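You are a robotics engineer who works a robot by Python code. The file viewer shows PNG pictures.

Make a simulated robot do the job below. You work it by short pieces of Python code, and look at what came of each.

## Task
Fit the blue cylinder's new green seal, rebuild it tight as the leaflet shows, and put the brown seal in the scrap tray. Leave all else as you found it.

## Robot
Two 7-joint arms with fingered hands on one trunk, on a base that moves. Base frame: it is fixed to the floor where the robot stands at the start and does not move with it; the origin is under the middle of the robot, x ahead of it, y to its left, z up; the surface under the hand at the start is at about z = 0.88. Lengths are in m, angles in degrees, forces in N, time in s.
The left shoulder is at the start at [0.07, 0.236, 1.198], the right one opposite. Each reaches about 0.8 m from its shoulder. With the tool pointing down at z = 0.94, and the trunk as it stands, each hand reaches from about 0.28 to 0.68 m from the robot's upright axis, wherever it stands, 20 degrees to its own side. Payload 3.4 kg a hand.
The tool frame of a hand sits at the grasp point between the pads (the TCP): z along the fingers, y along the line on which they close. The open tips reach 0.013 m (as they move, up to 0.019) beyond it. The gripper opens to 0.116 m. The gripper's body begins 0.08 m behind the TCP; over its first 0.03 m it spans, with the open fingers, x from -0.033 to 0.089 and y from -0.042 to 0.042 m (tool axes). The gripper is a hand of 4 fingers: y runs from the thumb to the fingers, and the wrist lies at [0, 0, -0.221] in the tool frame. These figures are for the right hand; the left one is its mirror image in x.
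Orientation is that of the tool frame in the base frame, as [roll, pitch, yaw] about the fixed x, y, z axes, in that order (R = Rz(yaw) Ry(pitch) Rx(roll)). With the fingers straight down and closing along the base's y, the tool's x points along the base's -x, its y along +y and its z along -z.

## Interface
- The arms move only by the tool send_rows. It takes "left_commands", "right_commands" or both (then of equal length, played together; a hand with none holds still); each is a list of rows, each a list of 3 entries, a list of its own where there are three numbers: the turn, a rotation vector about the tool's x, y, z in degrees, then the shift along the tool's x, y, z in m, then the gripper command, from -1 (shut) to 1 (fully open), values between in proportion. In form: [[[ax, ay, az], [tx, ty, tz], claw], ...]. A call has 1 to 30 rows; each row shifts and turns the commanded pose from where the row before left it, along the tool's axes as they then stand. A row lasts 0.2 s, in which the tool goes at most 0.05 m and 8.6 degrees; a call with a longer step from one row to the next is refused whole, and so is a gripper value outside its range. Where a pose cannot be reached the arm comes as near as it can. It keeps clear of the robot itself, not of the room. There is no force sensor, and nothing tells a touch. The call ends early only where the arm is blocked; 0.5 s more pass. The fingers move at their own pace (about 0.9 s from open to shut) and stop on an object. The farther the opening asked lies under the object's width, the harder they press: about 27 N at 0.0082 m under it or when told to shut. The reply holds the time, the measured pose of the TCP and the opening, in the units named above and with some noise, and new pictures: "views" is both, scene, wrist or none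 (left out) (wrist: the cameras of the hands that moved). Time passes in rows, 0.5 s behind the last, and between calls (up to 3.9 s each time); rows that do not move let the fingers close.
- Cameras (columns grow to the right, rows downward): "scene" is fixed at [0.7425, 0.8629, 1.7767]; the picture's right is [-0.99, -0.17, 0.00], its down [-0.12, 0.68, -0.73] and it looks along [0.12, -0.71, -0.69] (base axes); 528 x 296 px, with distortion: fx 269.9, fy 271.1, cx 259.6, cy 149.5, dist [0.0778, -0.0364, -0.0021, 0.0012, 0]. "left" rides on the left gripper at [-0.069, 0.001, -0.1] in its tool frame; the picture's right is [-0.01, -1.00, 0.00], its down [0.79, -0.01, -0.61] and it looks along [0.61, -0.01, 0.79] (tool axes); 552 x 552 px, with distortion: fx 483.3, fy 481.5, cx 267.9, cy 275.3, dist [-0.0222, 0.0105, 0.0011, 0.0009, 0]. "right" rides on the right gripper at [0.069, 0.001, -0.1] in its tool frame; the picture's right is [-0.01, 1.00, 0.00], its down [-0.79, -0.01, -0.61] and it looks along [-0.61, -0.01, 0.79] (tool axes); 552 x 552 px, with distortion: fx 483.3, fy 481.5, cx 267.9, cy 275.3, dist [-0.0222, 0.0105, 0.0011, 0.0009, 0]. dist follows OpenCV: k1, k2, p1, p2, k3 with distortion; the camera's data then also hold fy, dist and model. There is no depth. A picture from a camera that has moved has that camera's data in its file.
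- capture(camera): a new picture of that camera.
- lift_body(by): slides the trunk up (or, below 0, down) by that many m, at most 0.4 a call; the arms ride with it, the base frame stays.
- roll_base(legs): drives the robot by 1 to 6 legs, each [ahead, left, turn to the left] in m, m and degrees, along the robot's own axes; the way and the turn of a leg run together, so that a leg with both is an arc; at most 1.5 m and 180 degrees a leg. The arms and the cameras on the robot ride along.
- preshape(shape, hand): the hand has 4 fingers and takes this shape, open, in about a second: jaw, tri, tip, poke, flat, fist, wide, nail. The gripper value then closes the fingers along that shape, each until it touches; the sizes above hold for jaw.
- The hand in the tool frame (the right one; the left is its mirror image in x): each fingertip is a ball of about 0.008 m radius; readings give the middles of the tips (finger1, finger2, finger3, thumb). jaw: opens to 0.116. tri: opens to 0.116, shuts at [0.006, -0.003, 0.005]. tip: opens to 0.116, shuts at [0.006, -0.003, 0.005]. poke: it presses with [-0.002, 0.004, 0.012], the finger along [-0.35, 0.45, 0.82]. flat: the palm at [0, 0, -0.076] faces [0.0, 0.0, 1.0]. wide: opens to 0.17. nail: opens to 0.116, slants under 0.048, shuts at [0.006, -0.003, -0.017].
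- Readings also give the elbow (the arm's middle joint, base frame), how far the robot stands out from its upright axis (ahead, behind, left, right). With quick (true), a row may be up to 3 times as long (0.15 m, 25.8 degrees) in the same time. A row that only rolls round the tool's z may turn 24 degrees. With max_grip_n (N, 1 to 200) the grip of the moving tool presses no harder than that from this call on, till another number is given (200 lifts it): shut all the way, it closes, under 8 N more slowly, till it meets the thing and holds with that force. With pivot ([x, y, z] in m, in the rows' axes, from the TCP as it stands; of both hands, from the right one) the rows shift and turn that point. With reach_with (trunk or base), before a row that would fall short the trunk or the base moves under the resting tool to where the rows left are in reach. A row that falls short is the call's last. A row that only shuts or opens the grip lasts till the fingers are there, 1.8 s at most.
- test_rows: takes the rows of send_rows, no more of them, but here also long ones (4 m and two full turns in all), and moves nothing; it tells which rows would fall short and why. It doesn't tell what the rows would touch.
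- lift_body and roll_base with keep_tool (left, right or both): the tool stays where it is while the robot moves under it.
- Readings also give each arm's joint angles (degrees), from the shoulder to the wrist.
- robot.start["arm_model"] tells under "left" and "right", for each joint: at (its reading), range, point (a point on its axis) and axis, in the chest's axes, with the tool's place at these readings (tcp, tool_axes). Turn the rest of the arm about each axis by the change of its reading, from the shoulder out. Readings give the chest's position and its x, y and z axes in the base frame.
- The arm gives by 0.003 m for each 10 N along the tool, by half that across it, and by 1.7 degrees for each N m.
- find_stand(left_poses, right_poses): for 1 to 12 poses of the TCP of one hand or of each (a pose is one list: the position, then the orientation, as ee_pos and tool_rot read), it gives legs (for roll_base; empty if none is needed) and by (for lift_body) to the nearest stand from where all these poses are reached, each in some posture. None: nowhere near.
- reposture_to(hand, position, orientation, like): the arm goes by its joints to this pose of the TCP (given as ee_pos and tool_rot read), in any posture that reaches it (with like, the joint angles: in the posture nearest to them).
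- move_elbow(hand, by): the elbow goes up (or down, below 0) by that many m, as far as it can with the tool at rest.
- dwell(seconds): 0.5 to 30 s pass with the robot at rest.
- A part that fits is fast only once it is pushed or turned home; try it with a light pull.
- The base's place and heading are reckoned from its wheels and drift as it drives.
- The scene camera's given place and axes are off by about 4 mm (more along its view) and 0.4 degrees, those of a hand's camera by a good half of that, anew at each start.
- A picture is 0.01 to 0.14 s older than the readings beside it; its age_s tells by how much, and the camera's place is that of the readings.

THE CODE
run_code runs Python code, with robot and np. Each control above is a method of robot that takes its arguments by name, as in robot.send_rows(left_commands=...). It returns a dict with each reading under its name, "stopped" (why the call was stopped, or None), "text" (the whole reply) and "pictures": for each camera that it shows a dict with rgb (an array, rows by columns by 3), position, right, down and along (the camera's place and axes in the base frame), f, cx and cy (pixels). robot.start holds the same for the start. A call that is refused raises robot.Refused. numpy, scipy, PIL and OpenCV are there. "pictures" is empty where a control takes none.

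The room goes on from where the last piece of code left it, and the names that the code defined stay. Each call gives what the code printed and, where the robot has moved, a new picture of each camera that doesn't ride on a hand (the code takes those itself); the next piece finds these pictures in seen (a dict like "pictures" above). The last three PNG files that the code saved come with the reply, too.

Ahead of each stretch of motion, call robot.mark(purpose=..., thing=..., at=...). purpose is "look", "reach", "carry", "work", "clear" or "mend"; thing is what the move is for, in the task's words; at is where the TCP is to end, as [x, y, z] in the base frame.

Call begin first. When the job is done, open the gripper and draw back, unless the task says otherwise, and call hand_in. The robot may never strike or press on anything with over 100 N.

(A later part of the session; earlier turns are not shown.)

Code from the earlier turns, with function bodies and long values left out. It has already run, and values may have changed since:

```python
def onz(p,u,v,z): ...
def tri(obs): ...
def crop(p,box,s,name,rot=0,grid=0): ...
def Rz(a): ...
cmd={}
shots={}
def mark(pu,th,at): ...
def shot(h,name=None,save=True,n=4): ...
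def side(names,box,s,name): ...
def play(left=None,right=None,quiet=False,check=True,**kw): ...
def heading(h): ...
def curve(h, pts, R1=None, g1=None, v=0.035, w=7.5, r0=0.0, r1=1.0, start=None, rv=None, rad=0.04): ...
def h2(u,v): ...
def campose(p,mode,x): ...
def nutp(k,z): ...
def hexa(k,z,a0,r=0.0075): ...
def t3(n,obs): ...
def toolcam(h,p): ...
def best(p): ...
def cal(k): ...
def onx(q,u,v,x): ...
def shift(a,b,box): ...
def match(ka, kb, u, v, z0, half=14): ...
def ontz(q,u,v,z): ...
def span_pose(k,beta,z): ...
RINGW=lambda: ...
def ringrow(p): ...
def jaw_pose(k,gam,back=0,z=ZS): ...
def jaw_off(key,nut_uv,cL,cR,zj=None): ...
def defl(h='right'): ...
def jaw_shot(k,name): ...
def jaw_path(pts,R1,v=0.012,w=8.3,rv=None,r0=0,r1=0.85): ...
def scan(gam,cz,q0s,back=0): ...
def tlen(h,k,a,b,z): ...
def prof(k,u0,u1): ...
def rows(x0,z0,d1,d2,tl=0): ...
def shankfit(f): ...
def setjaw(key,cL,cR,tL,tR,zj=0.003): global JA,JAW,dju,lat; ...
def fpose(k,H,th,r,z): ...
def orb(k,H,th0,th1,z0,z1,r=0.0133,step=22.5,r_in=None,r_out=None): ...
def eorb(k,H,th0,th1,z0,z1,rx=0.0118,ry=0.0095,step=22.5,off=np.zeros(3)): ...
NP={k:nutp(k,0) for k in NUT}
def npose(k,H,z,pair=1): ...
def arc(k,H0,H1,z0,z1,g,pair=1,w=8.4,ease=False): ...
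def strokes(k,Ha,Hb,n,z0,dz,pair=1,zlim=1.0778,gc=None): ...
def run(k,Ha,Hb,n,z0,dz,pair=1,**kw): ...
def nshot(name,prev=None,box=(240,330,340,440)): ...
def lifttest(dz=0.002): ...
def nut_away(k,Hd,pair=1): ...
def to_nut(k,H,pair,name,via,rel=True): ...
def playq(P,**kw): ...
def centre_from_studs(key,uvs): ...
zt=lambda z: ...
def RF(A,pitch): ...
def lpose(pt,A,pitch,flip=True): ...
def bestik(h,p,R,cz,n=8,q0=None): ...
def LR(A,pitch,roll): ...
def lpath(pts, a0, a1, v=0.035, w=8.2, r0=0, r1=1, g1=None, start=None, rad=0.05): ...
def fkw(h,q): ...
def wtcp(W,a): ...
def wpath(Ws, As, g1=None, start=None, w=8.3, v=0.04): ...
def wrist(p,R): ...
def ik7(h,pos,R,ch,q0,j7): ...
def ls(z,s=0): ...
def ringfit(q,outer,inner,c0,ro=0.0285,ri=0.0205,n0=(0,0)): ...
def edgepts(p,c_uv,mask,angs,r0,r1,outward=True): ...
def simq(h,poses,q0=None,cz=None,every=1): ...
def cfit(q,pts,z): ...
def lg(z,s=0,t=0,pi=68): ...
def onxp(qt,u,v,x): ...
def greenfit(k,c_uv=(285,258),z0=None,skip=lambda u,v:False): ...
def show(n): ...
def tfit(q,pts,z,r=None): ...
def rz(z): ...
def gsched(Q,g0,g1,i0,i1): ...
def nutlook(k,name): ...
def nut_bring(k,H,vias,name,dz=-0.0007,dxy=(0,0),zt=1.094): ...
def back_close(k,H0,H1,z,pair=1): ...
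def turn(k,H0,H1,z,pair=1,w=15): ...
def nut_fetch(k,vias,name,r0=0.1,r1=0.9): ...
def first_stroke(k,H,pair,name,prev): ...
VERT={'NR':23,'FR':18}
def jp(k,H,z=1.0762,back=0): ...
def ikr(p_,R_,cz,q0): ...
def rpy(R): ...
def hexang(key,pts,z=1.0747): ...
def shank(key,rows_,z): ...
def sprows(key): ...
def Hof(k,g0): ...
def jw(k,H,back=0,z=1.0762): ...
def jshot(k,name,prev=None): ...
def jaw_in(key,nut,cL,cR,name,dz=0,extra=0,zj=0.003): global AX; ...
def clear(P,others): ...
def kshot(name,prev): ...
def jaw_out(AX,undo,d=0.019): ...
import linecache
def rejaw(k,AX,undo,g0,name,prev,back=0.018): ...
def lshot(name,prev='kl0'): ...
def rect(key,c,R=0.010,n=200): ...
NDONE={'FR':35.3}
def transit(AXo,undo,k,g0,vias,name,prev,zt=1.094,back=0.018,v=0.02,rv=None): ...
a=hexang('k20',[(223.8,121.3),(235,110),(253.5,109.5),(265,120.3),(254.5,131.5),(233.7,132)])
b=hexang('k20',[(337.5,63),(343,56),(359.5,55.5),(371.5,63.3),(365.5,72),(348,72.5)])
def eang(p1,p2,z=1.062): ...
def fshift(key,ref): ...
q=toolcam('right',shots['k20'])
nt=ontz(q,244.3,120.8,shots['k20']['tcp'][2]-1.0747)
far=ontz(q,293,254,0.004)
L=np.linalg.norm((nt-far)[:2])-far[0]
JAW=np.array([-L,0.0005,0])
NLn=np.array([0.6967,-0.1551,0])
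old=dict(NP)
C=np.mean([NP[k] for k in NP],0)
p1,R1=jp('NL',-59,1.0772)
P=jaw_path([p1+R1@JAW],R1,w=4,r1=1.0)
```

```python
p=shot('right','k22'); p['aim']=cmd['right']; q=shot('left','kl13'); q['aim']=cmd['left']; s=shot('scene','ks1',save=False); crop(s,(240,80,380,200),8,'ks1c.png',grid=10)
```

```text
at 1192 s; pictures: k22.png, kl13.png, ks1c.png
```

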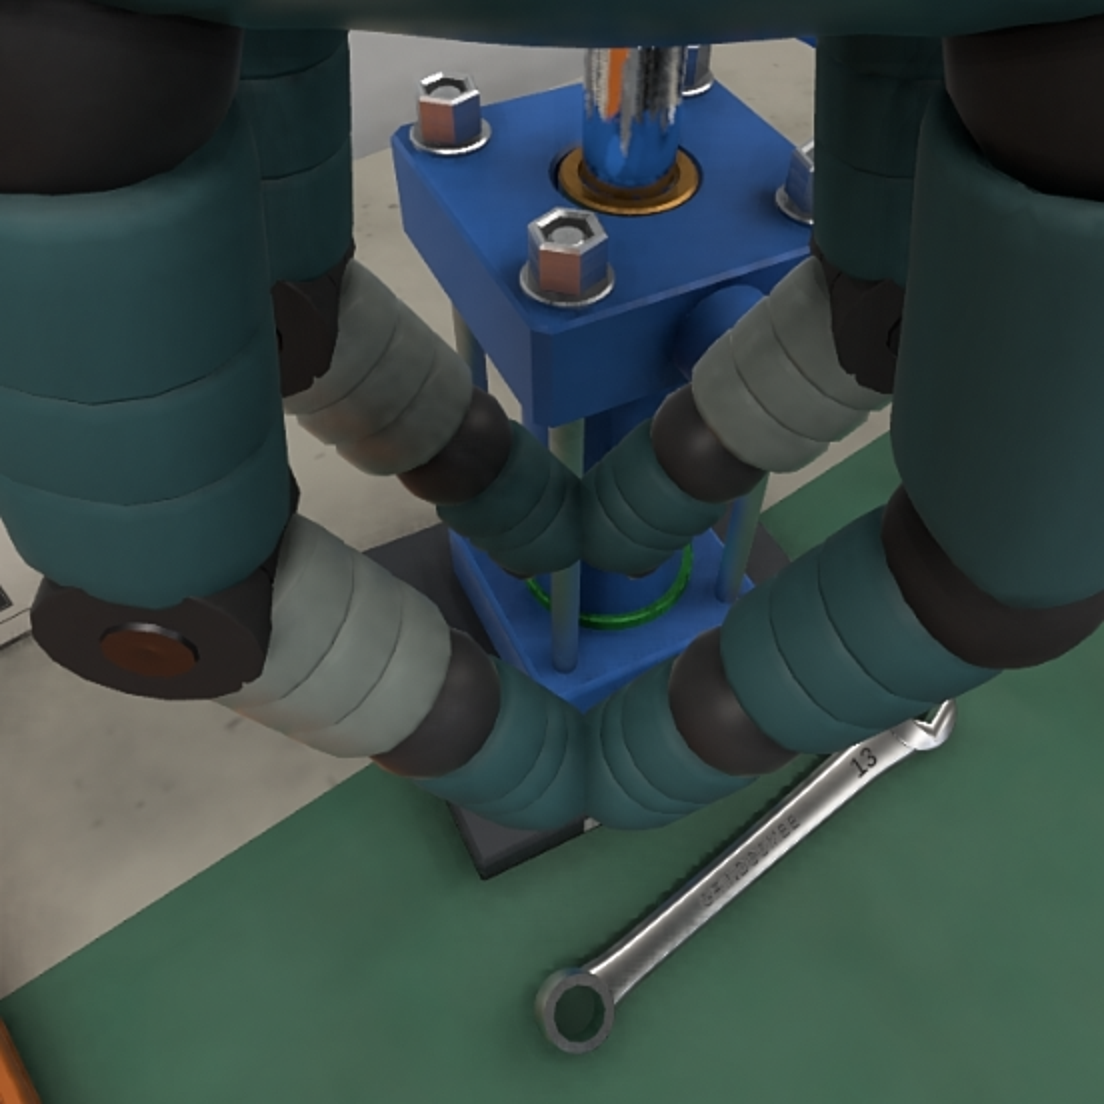

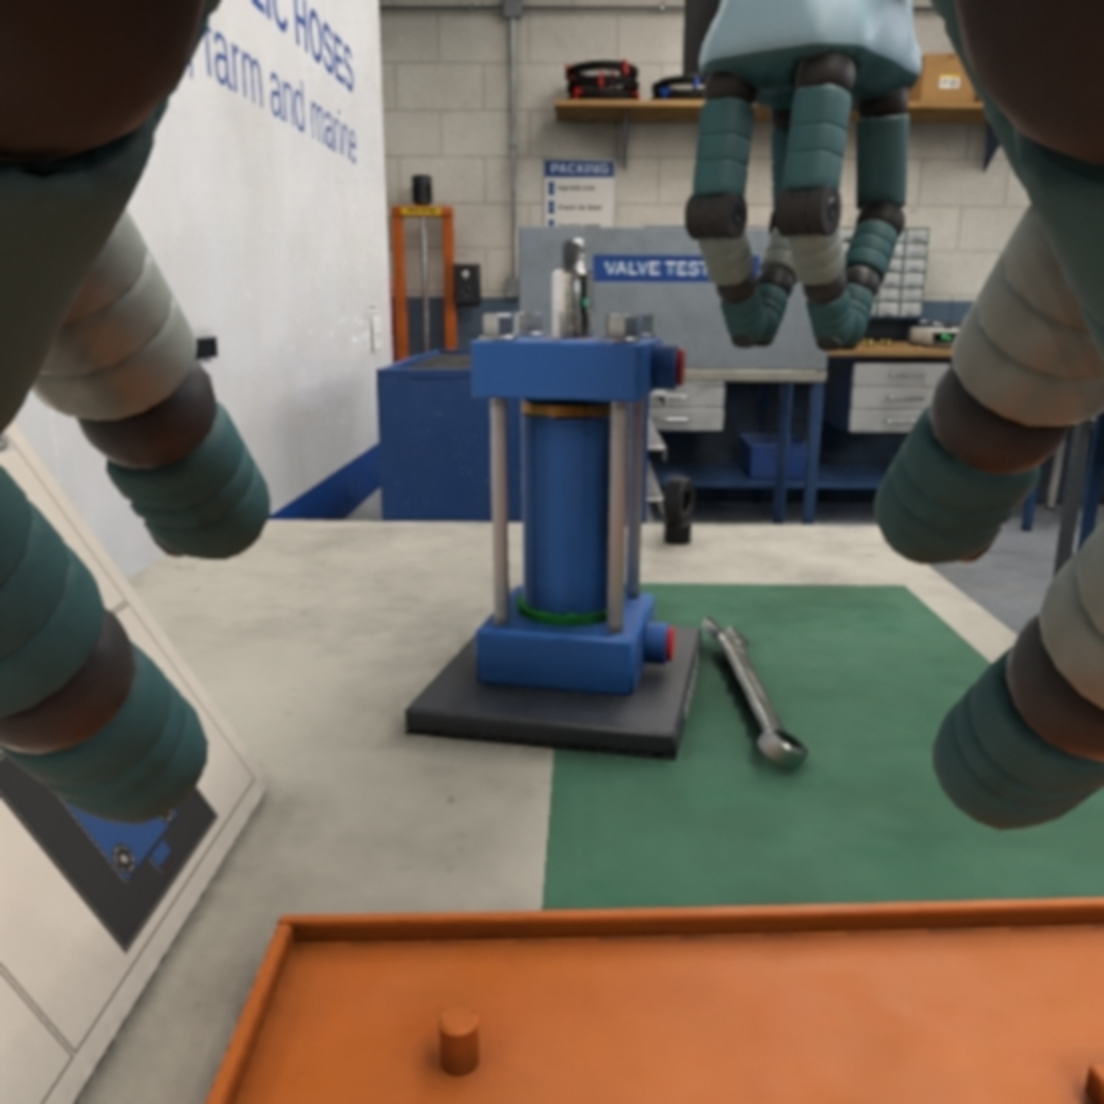

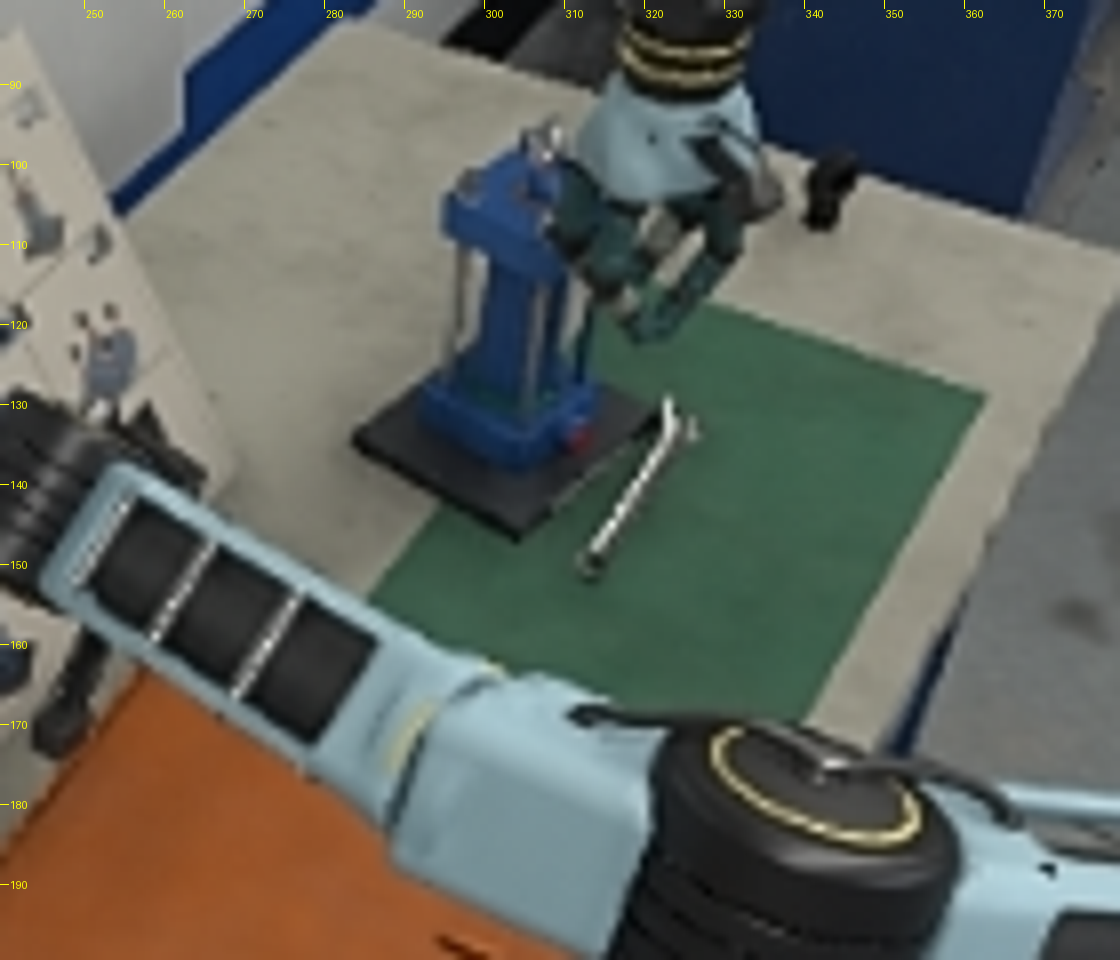

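```python
crop(shots['k22'],(250,330,500,545),5,'k22c.png',grid=10); crop(shots['kl13'],(325,295,415,395),10,'kl13c.png',grid=10)
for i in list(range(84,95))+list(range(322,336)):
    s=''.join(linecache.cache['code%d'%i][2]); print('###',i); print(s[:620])
```

```text
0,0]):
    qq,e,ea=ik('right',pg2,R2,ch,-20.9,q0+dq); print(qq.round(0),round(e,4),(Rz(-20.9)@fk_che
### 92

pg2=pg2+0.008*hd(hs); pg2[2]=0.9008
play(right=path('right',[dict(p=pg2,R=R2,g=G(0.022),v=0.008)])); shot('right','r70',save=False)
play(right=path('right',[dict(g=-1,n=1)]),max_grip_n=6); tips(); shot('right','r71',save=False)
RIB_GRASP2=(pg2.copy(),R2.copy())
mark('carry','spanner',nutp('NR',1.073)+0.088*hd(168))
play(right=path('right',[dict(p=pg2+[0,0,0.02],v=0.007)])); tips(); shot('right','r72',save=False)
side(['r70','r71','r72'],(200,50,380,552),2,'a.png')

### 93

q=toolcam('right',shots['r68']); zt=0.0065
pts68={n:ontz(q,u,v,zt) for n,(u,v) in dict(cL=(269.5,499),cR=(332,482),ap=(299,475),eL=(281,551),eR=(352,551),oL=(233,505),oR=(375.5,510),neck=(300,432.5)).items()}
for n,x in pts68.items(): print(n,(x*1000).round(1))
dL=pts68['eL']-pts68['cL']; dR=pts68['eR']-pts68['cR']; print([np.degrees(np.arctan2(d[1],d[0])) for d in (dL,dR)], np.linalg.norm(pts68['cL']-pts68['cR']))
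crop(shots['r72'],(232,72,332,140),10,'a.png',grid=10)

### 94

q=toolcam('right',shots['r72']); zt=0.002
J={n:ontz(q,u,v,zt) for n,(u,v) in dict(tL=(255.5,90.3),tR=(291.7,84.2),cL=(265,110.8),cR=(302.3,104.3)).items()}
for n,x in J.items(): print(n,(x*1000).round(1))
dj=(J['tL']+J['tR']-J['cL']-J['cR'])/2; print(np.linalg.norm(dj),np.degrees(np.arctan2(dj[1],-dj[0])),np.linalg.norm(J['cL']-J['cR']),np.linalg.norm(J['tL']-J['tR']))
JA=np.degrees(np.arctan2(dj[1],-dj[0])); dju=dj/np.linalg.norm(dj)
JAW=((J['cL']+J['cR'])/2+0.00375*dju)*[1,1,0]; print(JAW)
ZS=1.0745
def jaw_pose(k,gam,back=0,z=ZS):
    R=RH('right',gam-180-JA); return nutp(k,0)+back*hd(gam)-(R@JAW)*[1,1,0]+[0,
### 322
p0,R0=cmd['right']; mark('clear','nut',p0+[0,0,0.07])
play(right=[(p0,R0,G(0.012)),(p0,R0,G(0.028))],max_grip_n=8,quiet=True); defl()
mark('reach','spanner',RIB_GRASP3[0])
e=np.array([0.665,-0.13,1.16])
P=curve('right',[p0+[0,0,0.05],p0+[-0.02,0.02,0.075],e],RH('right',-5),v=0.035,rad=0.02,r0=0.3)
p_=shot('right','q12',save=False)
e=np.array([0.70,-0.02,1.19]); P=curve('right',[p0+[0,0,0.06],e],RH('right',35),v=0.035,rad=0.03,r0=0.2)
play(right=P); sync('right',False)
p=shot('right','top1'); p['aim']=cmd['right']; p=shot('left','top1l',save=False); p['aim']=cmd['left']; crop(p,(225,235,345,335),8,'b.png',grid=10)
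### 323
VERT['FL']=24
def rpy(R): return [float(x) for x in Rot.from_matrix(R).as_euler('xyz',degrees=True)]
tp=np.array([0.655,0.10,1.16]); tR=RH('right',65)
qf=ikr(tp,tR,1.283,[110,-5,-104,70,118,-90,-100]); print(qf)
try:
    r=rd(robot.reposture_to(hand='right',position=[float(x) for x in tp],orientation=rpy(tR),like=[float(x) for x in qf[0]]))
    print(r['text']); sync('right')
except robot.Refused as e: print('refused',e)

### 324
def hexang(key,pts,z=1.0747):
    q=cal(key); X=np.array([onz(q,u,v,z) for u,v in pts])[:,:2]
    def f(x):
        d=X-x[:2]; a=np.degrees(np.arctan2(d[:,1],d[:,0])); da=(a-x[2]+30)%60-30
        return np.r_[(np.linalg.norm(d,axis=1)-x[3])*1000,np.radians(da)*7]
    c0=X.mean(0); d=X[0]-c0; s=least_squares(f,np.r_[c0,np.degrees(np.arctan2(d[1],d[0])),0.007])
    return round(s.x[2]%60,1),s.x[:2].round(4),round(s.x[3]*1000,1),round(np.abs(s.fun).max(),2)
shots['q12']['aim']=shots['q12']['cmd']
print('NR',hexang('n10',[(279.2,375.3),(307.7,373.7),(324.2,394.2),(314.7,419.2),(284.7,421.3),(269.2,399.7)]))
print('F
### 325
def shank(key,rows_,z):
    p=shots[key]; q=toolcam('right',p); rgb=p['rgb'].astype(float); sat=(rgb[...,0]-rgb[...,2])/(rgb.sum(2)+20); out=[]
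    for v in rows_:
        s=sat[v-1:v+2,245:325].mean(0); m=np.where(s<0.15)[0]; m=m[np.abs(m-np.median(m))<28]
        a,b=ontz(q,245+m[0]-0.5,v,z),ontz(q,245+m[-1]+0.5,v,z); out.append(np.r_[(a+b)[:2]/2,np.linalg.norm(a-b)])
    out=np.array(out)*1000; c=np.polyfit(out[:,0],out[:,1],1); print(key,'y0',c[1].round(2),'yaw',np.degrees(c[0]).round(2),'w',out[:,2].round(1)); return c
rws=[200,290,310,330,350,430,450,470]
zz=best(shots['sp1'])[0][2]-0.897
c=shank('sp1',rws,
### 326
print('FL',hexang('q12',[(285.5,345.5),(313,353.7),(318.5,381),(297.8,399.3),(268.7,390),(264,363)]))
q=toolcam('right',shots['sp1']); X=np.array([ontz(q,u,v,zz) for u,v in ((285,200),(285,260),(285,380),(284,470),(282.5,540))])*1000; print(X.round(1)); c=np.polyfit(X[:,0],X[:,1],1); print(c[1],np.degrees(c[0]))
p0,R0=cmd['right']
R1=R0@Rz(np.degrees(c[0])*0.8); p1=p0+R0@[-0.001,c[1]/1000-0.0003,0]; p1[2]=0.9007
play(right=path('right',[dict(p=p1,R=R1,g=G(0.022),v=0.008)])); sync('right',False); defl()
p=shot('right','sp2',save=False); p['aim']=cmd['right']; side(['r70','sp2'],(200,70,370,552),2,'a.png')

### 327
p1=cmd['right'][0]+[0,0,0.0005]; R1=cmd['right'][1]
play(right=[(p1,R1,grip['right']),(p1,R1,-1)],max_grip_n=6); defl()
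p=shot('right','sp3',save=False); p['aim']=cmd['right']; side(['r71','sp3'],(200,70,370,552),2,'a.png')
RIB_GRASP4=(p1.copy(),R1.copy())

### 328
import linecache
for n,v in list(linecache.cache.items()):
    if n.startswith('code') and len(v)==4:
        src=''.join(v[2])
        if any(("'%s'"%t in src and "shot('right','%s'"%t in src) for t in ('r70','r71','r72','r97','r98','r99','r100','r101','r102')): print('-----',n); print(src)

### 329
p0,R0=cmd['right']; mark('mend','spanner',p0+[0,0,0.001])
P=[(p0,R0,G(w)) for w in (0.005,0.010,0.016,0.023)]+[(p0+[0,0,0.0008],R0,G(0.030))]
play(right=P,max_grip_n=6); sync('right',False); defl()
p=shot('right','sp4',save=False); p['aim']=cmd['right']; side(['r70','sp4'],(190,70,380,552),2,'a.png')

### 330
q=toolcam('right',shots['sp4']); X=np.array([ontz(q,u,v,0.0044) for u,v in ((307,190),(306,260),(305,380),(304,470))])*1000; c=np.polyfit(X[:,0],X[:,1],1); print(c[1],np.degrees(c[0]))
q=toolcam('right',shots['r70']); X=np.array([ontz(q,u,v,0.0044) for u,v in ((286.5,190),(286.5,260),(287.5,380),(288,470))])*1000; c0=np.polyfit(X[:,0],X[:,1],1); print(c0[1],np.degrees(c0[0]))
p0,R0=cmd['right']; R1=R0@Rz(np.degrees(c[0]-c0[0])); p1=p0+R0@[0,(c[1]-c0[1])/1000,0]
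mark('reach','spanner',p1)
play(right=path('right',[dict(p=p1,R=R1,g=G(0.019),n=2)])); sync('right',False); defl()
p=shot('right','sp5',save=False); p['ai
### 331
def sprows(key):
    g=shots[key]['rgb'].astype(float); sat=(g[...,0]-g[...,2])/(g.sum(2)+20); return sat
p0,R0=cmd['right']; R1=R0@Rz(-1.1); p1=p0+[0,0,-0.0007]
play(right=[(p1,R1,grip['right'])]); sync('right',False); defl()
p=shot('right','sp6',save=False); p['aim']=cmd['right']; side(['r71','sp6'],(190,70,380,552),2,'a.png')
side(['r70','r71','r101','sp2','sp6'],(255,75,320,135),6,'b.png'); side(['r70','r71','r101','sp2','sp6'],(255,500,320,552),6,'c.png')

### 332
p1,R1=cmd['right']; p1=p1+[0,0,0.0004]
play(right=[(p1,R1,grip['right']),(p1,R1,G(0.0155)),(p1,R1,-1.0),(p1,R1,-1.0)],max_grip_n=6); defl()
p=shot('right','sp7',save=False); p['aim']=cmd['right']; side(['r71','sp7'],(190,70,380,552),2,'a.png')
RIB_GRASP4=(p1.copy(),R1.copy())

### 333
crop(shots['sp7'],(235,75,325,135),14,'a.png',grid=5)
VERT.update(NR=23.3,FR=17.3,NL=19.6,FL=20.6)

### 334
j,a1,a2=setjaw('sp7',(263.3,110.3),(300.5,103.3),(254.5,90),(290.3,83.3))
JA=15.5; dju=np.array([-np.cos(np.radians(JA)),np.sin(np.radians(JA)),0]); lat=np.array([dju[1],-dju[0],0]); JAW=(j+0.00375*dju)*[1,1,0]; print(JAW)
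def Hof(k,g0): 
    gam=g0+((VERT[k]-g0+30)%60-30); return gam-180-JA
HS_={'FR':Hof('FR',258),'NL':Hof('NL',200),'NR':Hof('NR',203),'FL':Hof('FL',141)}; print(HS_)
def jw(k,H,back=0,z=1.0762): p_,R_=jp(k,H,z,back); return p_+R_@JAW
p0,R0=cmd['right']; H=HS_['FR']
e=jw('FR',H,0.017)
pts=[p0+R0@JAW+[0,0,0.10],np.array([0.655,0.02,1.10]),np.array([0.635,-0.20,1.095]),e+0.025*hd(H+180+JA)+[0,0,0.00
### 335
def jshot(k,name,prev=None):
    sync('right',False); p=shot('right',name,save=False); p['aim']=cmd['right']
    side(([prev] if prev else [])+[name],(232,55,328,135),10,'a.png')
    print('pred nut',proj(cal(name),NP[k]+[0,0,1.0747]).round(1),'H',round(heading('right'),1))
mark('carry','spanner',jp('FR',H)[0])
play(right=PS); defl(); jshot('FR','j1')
at 1192 s; pictures: k22c.png, kl13c.png
```

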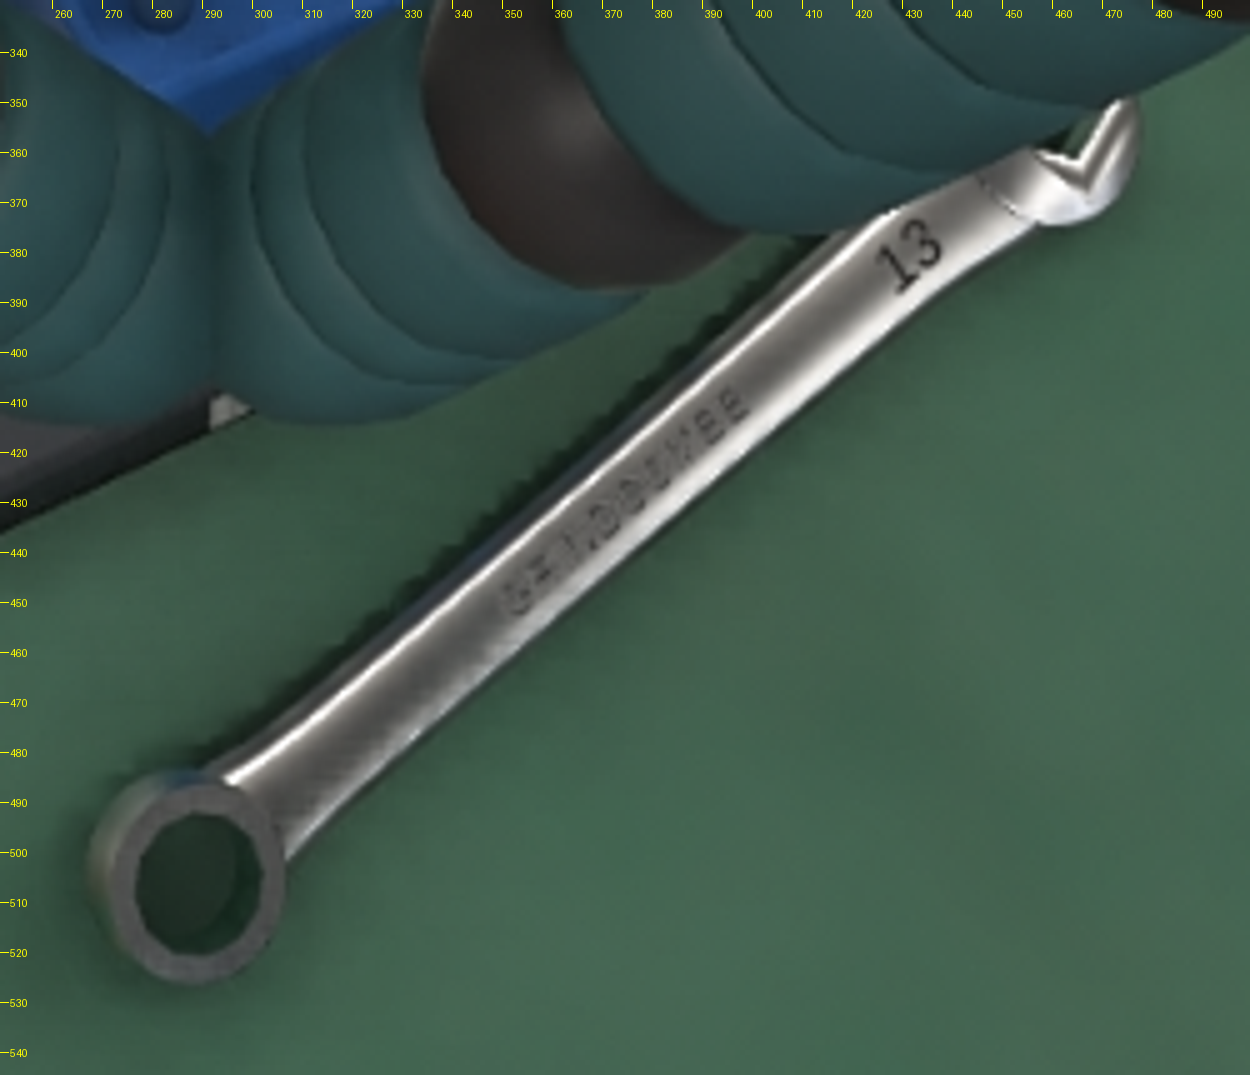

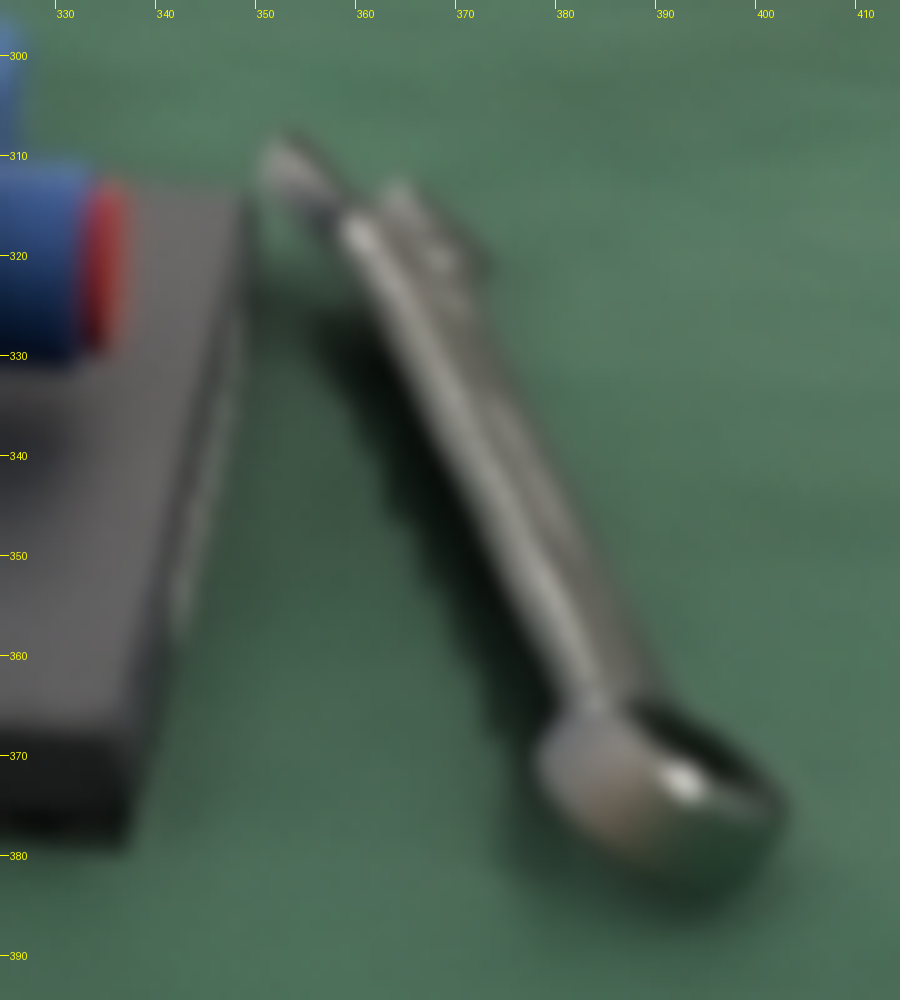

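```python
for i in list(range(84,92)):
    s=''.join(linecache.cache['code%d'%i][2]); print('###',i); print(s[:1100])
R_=cal('k22'); L_=cal('kl13')
for n,obs in dict(ring=[(R_,289,506),(L_,394,371)],prongR=[(R_,473,351),(L_,364.5,313.5)],neck=[(R_,449,369),(L_,366,322)]).items():
    X,e=tri(obs); print(n,X.round(4),e)
print(onz(R_,289,506,0.888).round(4),onz(R_,374,428,0.886).round(4),onz(R_,449,369,0.888).round(4))
```

```text
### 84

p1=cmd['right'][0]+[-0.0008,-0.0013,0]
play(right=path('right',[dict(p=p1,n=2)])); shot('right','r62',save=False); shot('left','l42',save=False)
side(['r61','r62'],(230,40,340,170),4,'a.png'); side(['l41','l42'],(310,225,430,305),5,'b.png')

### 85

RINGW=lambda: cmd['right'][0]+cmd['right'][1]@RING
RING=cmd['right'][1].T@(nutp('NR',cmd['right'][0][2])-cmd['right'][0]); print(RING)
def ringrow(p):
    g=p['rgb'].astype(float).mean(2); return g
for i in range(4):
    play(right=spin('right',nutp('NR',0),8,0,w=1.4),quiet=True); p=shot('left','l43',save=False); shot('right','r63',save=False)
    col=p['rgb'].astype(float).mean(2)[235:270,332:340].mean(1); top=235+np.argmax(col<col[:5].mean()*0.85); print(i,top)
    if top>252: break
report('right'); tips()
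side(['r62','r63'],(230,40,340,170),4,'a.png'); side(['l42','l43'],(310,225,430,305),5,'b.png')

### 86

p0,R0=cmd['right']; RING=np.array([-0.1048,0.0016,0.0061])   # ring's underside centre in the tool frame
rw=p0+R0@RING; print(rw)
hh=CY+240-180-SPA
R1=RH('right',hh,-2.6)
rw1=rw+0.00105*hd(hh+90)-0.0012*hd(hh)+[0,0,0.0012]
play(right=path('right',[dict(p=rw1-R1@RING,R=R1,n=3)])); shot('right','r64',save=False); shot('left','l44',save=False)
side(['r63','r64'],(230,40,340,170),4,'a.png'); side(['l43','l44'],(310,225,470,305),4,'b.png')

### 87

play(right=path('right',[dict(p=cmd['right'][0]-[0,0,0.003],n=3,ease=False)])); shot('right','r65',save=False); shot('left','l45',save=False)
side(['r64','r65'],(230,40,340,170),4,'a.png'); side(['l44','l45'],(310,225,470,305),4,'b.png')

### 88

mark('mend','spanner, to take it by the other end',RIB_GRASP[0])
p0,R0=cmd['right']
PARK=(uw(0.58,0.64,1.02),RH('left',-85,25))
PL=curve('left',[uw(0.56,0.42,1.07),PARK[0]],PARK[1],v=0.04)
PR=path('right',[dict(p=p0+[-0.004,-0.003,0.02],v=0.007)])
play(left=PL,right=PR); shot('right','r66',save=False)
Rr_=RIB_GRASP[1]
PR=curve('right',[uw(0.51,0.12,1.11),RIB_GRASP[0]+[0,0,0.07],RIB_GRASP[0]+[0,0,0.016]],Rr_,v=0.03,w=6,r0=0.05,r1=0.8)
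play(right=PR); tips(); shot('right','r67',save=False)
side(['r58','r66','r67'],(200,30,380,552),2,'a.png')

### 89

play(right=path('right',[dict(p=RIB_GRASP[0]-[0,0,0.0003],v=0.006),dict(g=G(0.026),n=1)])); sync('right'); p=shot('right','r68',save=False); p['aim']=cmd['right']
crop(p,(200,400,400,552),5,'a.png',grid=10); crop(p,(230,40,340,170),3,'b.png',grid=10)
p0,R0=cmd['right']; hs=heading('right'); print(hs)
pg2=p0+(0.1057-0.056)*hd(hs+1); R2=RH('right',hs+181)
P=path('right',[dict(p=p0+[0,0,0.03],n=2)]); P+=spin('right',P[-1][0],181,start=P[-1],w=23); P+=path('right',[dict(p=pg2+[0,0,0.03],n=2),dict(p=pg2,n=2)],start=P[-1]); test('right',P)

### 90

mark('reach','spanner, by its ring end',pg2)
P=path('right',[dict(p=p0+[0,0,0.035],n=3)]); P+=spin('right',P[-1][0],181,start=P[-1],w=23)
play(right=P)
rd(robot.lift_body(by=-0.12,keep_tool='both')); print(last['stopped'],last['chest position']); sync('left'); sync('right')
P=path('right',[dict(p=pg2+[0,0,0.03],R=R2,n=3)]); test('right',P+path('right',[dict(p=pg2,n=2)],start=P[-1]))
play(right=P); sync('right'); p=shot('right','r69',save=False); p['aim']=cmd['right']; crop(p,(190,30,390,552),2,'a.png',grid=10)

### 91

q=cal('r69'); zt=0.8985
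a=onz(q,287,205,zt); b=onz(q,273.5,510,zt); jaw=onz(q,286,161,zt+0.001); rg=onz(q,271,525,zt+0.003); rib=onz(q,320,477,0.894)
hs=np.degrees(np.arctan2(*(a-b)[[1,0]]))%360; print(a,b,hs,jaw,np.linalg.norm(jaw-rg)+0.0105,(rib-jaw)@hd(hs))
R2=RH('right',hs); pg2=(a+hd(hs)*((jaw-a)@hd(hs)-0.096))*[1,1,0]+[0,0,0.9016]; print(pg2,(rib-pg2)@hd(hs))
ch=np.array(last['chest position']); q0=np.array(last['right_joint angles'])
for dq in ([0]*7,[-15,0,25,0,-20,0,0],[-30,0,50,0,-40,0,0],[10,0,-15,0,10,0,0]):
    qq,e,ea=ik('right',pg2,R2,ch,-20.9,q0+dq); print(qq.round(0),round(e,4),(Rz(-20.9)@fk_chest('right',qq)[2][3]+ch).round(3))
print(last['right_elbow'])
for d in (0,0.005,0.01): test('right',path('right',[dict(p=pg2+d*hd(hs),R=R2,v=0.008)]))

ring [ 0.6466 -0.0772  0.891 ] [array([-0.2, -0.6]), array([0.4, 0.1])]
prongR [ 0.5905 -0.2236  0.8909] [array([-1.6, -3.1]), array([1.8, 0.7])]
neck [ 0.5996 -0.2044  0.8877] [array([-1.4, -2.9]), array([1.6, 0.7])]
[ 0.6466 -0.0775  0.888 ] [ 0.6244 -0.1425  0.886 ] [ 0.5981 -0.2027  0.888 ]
at 1192 s; pictures: none, as the robot has not moved
```

```python
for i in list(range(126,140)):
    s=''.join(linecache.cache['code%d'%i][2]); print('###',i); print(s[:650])
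side([k for k in ['r92','r93','r94','r95','r96','r97'] if k in shots],(200,40,380,552),2,'rec1.png')
side([k for k in ['r98','r99','r100','r101','r102','sp7'] if k in shots],(200,40,380,552),2,'rec2.png')
```

```text
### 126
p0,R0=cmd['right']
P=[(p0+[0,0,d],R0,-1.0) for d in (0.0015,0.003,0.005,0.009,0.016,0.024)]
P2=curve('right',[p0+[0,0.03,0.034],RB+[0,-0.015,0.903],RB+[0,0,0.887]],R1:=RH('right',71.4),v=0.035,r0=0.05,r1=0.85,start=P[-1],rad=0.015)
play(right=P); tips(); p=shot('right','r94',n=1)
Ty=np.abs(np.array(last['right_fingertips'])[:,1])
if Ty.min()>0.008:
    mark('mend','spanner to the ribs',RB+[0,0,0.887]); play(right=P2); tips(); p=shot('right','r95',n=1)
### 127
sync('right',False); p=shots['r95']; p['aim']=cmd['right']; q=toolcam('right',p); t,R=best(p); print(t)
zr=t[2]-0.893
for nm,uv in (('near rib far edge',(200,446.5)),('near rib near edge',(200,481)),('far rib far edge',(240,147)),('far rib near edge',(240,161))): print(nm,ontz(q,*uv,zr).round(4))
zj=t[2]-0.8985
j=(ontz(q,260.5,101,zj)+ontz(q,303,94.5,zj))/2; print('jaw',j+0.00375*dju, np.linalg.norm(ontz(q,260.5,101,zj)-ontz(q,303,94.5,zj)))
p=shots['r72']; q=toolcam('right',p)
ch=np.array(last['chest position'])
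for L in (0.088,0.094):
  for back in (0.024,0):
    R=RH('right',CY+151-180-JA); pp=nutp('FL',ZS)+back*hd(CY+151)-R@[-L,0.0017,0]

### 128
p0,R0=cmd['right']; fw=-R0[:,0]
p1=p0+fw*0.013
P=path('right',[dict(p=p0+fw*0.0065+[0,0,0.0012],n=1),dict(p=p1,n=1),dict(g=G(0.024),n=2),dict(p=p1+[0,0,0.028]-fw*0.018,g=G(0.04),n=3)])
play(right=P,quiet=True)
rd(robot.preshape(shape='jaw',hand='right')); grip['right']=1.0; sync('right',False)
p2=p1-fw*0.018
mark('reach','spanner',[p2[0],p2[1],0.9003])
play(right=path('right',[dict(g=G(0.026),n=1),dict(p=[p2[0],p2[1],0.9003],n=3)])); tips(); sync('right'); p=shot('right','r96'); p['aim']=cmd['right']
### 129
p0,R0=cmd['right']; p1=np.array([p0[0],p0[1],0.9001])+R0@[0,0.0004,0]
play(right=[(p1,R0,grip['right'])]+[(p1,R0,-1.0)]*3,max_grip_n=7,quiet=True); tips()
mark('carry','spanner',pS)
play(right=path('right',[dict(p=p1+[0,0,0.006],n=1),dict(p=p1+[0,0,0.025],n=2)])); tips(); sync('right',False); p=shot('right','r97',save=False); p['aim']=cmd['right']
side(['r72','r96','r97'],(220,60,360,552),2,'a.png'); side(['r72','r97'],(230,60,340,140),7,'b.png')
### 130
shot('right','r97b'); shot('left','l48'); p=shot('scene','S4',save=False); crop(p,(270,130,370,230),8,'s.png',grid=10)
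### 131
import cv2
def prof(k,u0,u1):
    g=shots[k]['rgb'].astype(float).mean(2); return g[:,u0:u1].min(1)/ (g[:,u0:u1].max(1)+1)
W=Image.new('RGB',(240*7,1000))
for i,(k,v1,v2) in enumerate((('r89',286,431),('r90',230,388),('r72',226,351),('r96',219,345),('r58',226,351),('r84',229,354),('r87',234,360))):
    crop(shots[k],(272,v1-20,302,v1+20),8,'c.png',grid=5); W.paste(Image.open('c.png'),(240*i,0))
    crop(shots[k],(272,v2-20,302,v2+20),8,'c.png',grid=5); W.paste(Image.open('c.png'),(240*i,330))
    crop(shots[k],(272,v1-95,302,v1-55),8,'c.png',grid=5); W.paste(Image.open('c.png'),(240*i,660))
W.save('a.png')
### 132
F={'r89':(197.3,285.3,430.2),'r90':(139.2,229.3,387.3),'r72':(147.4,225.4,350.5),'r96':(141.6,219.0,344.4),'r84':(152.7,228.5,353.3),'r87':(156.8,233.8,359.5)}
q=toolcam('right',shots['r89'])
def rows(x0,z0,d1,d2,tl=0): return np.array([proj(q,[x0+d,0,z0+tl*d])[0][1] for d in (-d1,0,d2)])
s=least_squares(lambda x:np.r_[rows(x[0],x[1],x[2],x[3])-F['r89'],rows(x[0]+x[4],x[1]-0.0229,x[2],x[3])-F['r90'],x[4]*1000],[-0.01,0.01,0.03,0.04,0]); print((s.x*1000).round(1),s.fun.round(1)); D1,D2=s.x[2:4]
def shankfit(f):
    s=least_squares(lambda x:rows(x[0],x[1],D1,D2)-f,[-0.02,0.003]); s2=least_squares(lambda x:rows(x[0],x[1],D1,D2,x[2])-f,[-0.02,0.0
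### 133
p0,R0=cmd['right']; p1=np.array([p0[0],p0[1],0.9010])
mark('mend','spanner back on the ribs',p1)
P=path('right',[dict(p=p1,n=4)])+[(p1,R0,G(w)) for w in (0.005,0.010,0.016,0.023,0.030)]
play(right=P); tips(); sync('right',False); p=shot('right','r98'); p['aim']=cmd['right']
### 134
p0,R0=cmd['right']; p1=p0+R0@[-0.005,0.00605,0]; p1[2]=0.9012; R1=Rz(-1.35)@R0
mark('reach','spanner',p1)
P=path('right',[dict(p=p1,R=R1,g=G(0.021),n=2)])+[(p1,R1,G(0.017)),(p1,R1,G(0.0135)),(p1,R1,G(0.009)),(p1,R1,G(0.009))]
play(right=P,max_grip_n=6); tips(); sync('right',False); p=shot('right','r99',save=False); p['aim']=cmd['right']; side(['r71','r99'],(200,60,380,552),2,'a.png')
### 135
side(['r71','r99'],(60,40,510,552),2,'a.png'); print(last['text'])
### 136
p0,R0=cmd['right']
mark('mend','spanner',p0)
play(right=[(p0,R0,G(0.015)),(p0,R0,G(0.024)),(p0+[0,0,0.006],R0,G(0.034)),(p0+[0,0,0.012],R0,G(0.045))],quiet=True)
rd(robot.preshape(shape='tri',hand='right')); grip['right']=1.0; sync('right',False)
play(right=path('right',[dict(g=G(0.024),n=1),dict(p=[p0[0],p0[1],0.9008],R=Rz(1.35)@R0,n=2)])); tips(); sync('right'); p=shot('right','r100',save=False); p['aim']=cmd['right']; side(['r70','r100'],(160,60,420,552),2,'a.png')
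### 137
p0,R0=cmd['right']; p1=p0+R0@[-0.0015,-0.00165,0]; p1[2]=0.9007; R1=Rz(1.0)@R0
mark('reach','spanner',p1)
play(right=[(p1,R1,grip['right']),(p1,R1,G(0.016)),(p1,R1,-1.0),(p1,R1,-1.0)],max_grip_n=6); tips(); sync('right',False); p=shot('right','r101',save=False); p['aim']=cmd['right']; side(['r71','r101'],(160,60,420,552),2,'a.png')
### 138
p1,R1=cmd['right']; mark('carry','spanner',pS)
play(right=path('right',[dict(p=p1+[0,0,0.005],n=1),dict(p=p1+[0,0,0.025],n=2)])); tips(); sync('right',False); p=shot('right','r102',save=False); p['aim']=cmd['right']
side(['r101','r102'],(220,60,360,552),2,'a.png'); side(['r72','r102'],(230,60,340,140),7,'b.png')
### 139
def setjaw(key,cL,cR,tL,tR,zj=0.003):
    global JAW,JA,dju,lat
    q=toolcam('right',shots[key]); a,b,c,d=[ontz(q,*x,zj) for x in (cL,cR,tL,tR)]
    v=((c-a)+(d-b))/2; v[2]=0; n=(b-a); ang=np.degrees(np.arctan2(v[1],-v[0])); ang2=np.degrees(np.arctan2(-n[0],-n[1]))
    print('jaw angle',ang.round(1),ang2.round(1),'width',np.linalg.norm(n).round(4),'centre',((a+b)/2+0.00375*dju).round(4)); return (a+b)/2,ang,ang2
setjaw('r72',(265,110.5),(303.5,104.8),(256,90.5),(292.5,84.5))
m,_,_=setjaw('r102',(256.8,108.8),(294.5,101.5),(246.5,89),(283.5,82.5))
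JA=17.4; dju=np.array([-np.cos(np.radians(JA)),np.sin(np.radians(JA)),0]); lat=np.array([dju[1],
at 1192 s; pictures: none, as the robot has not moved
```

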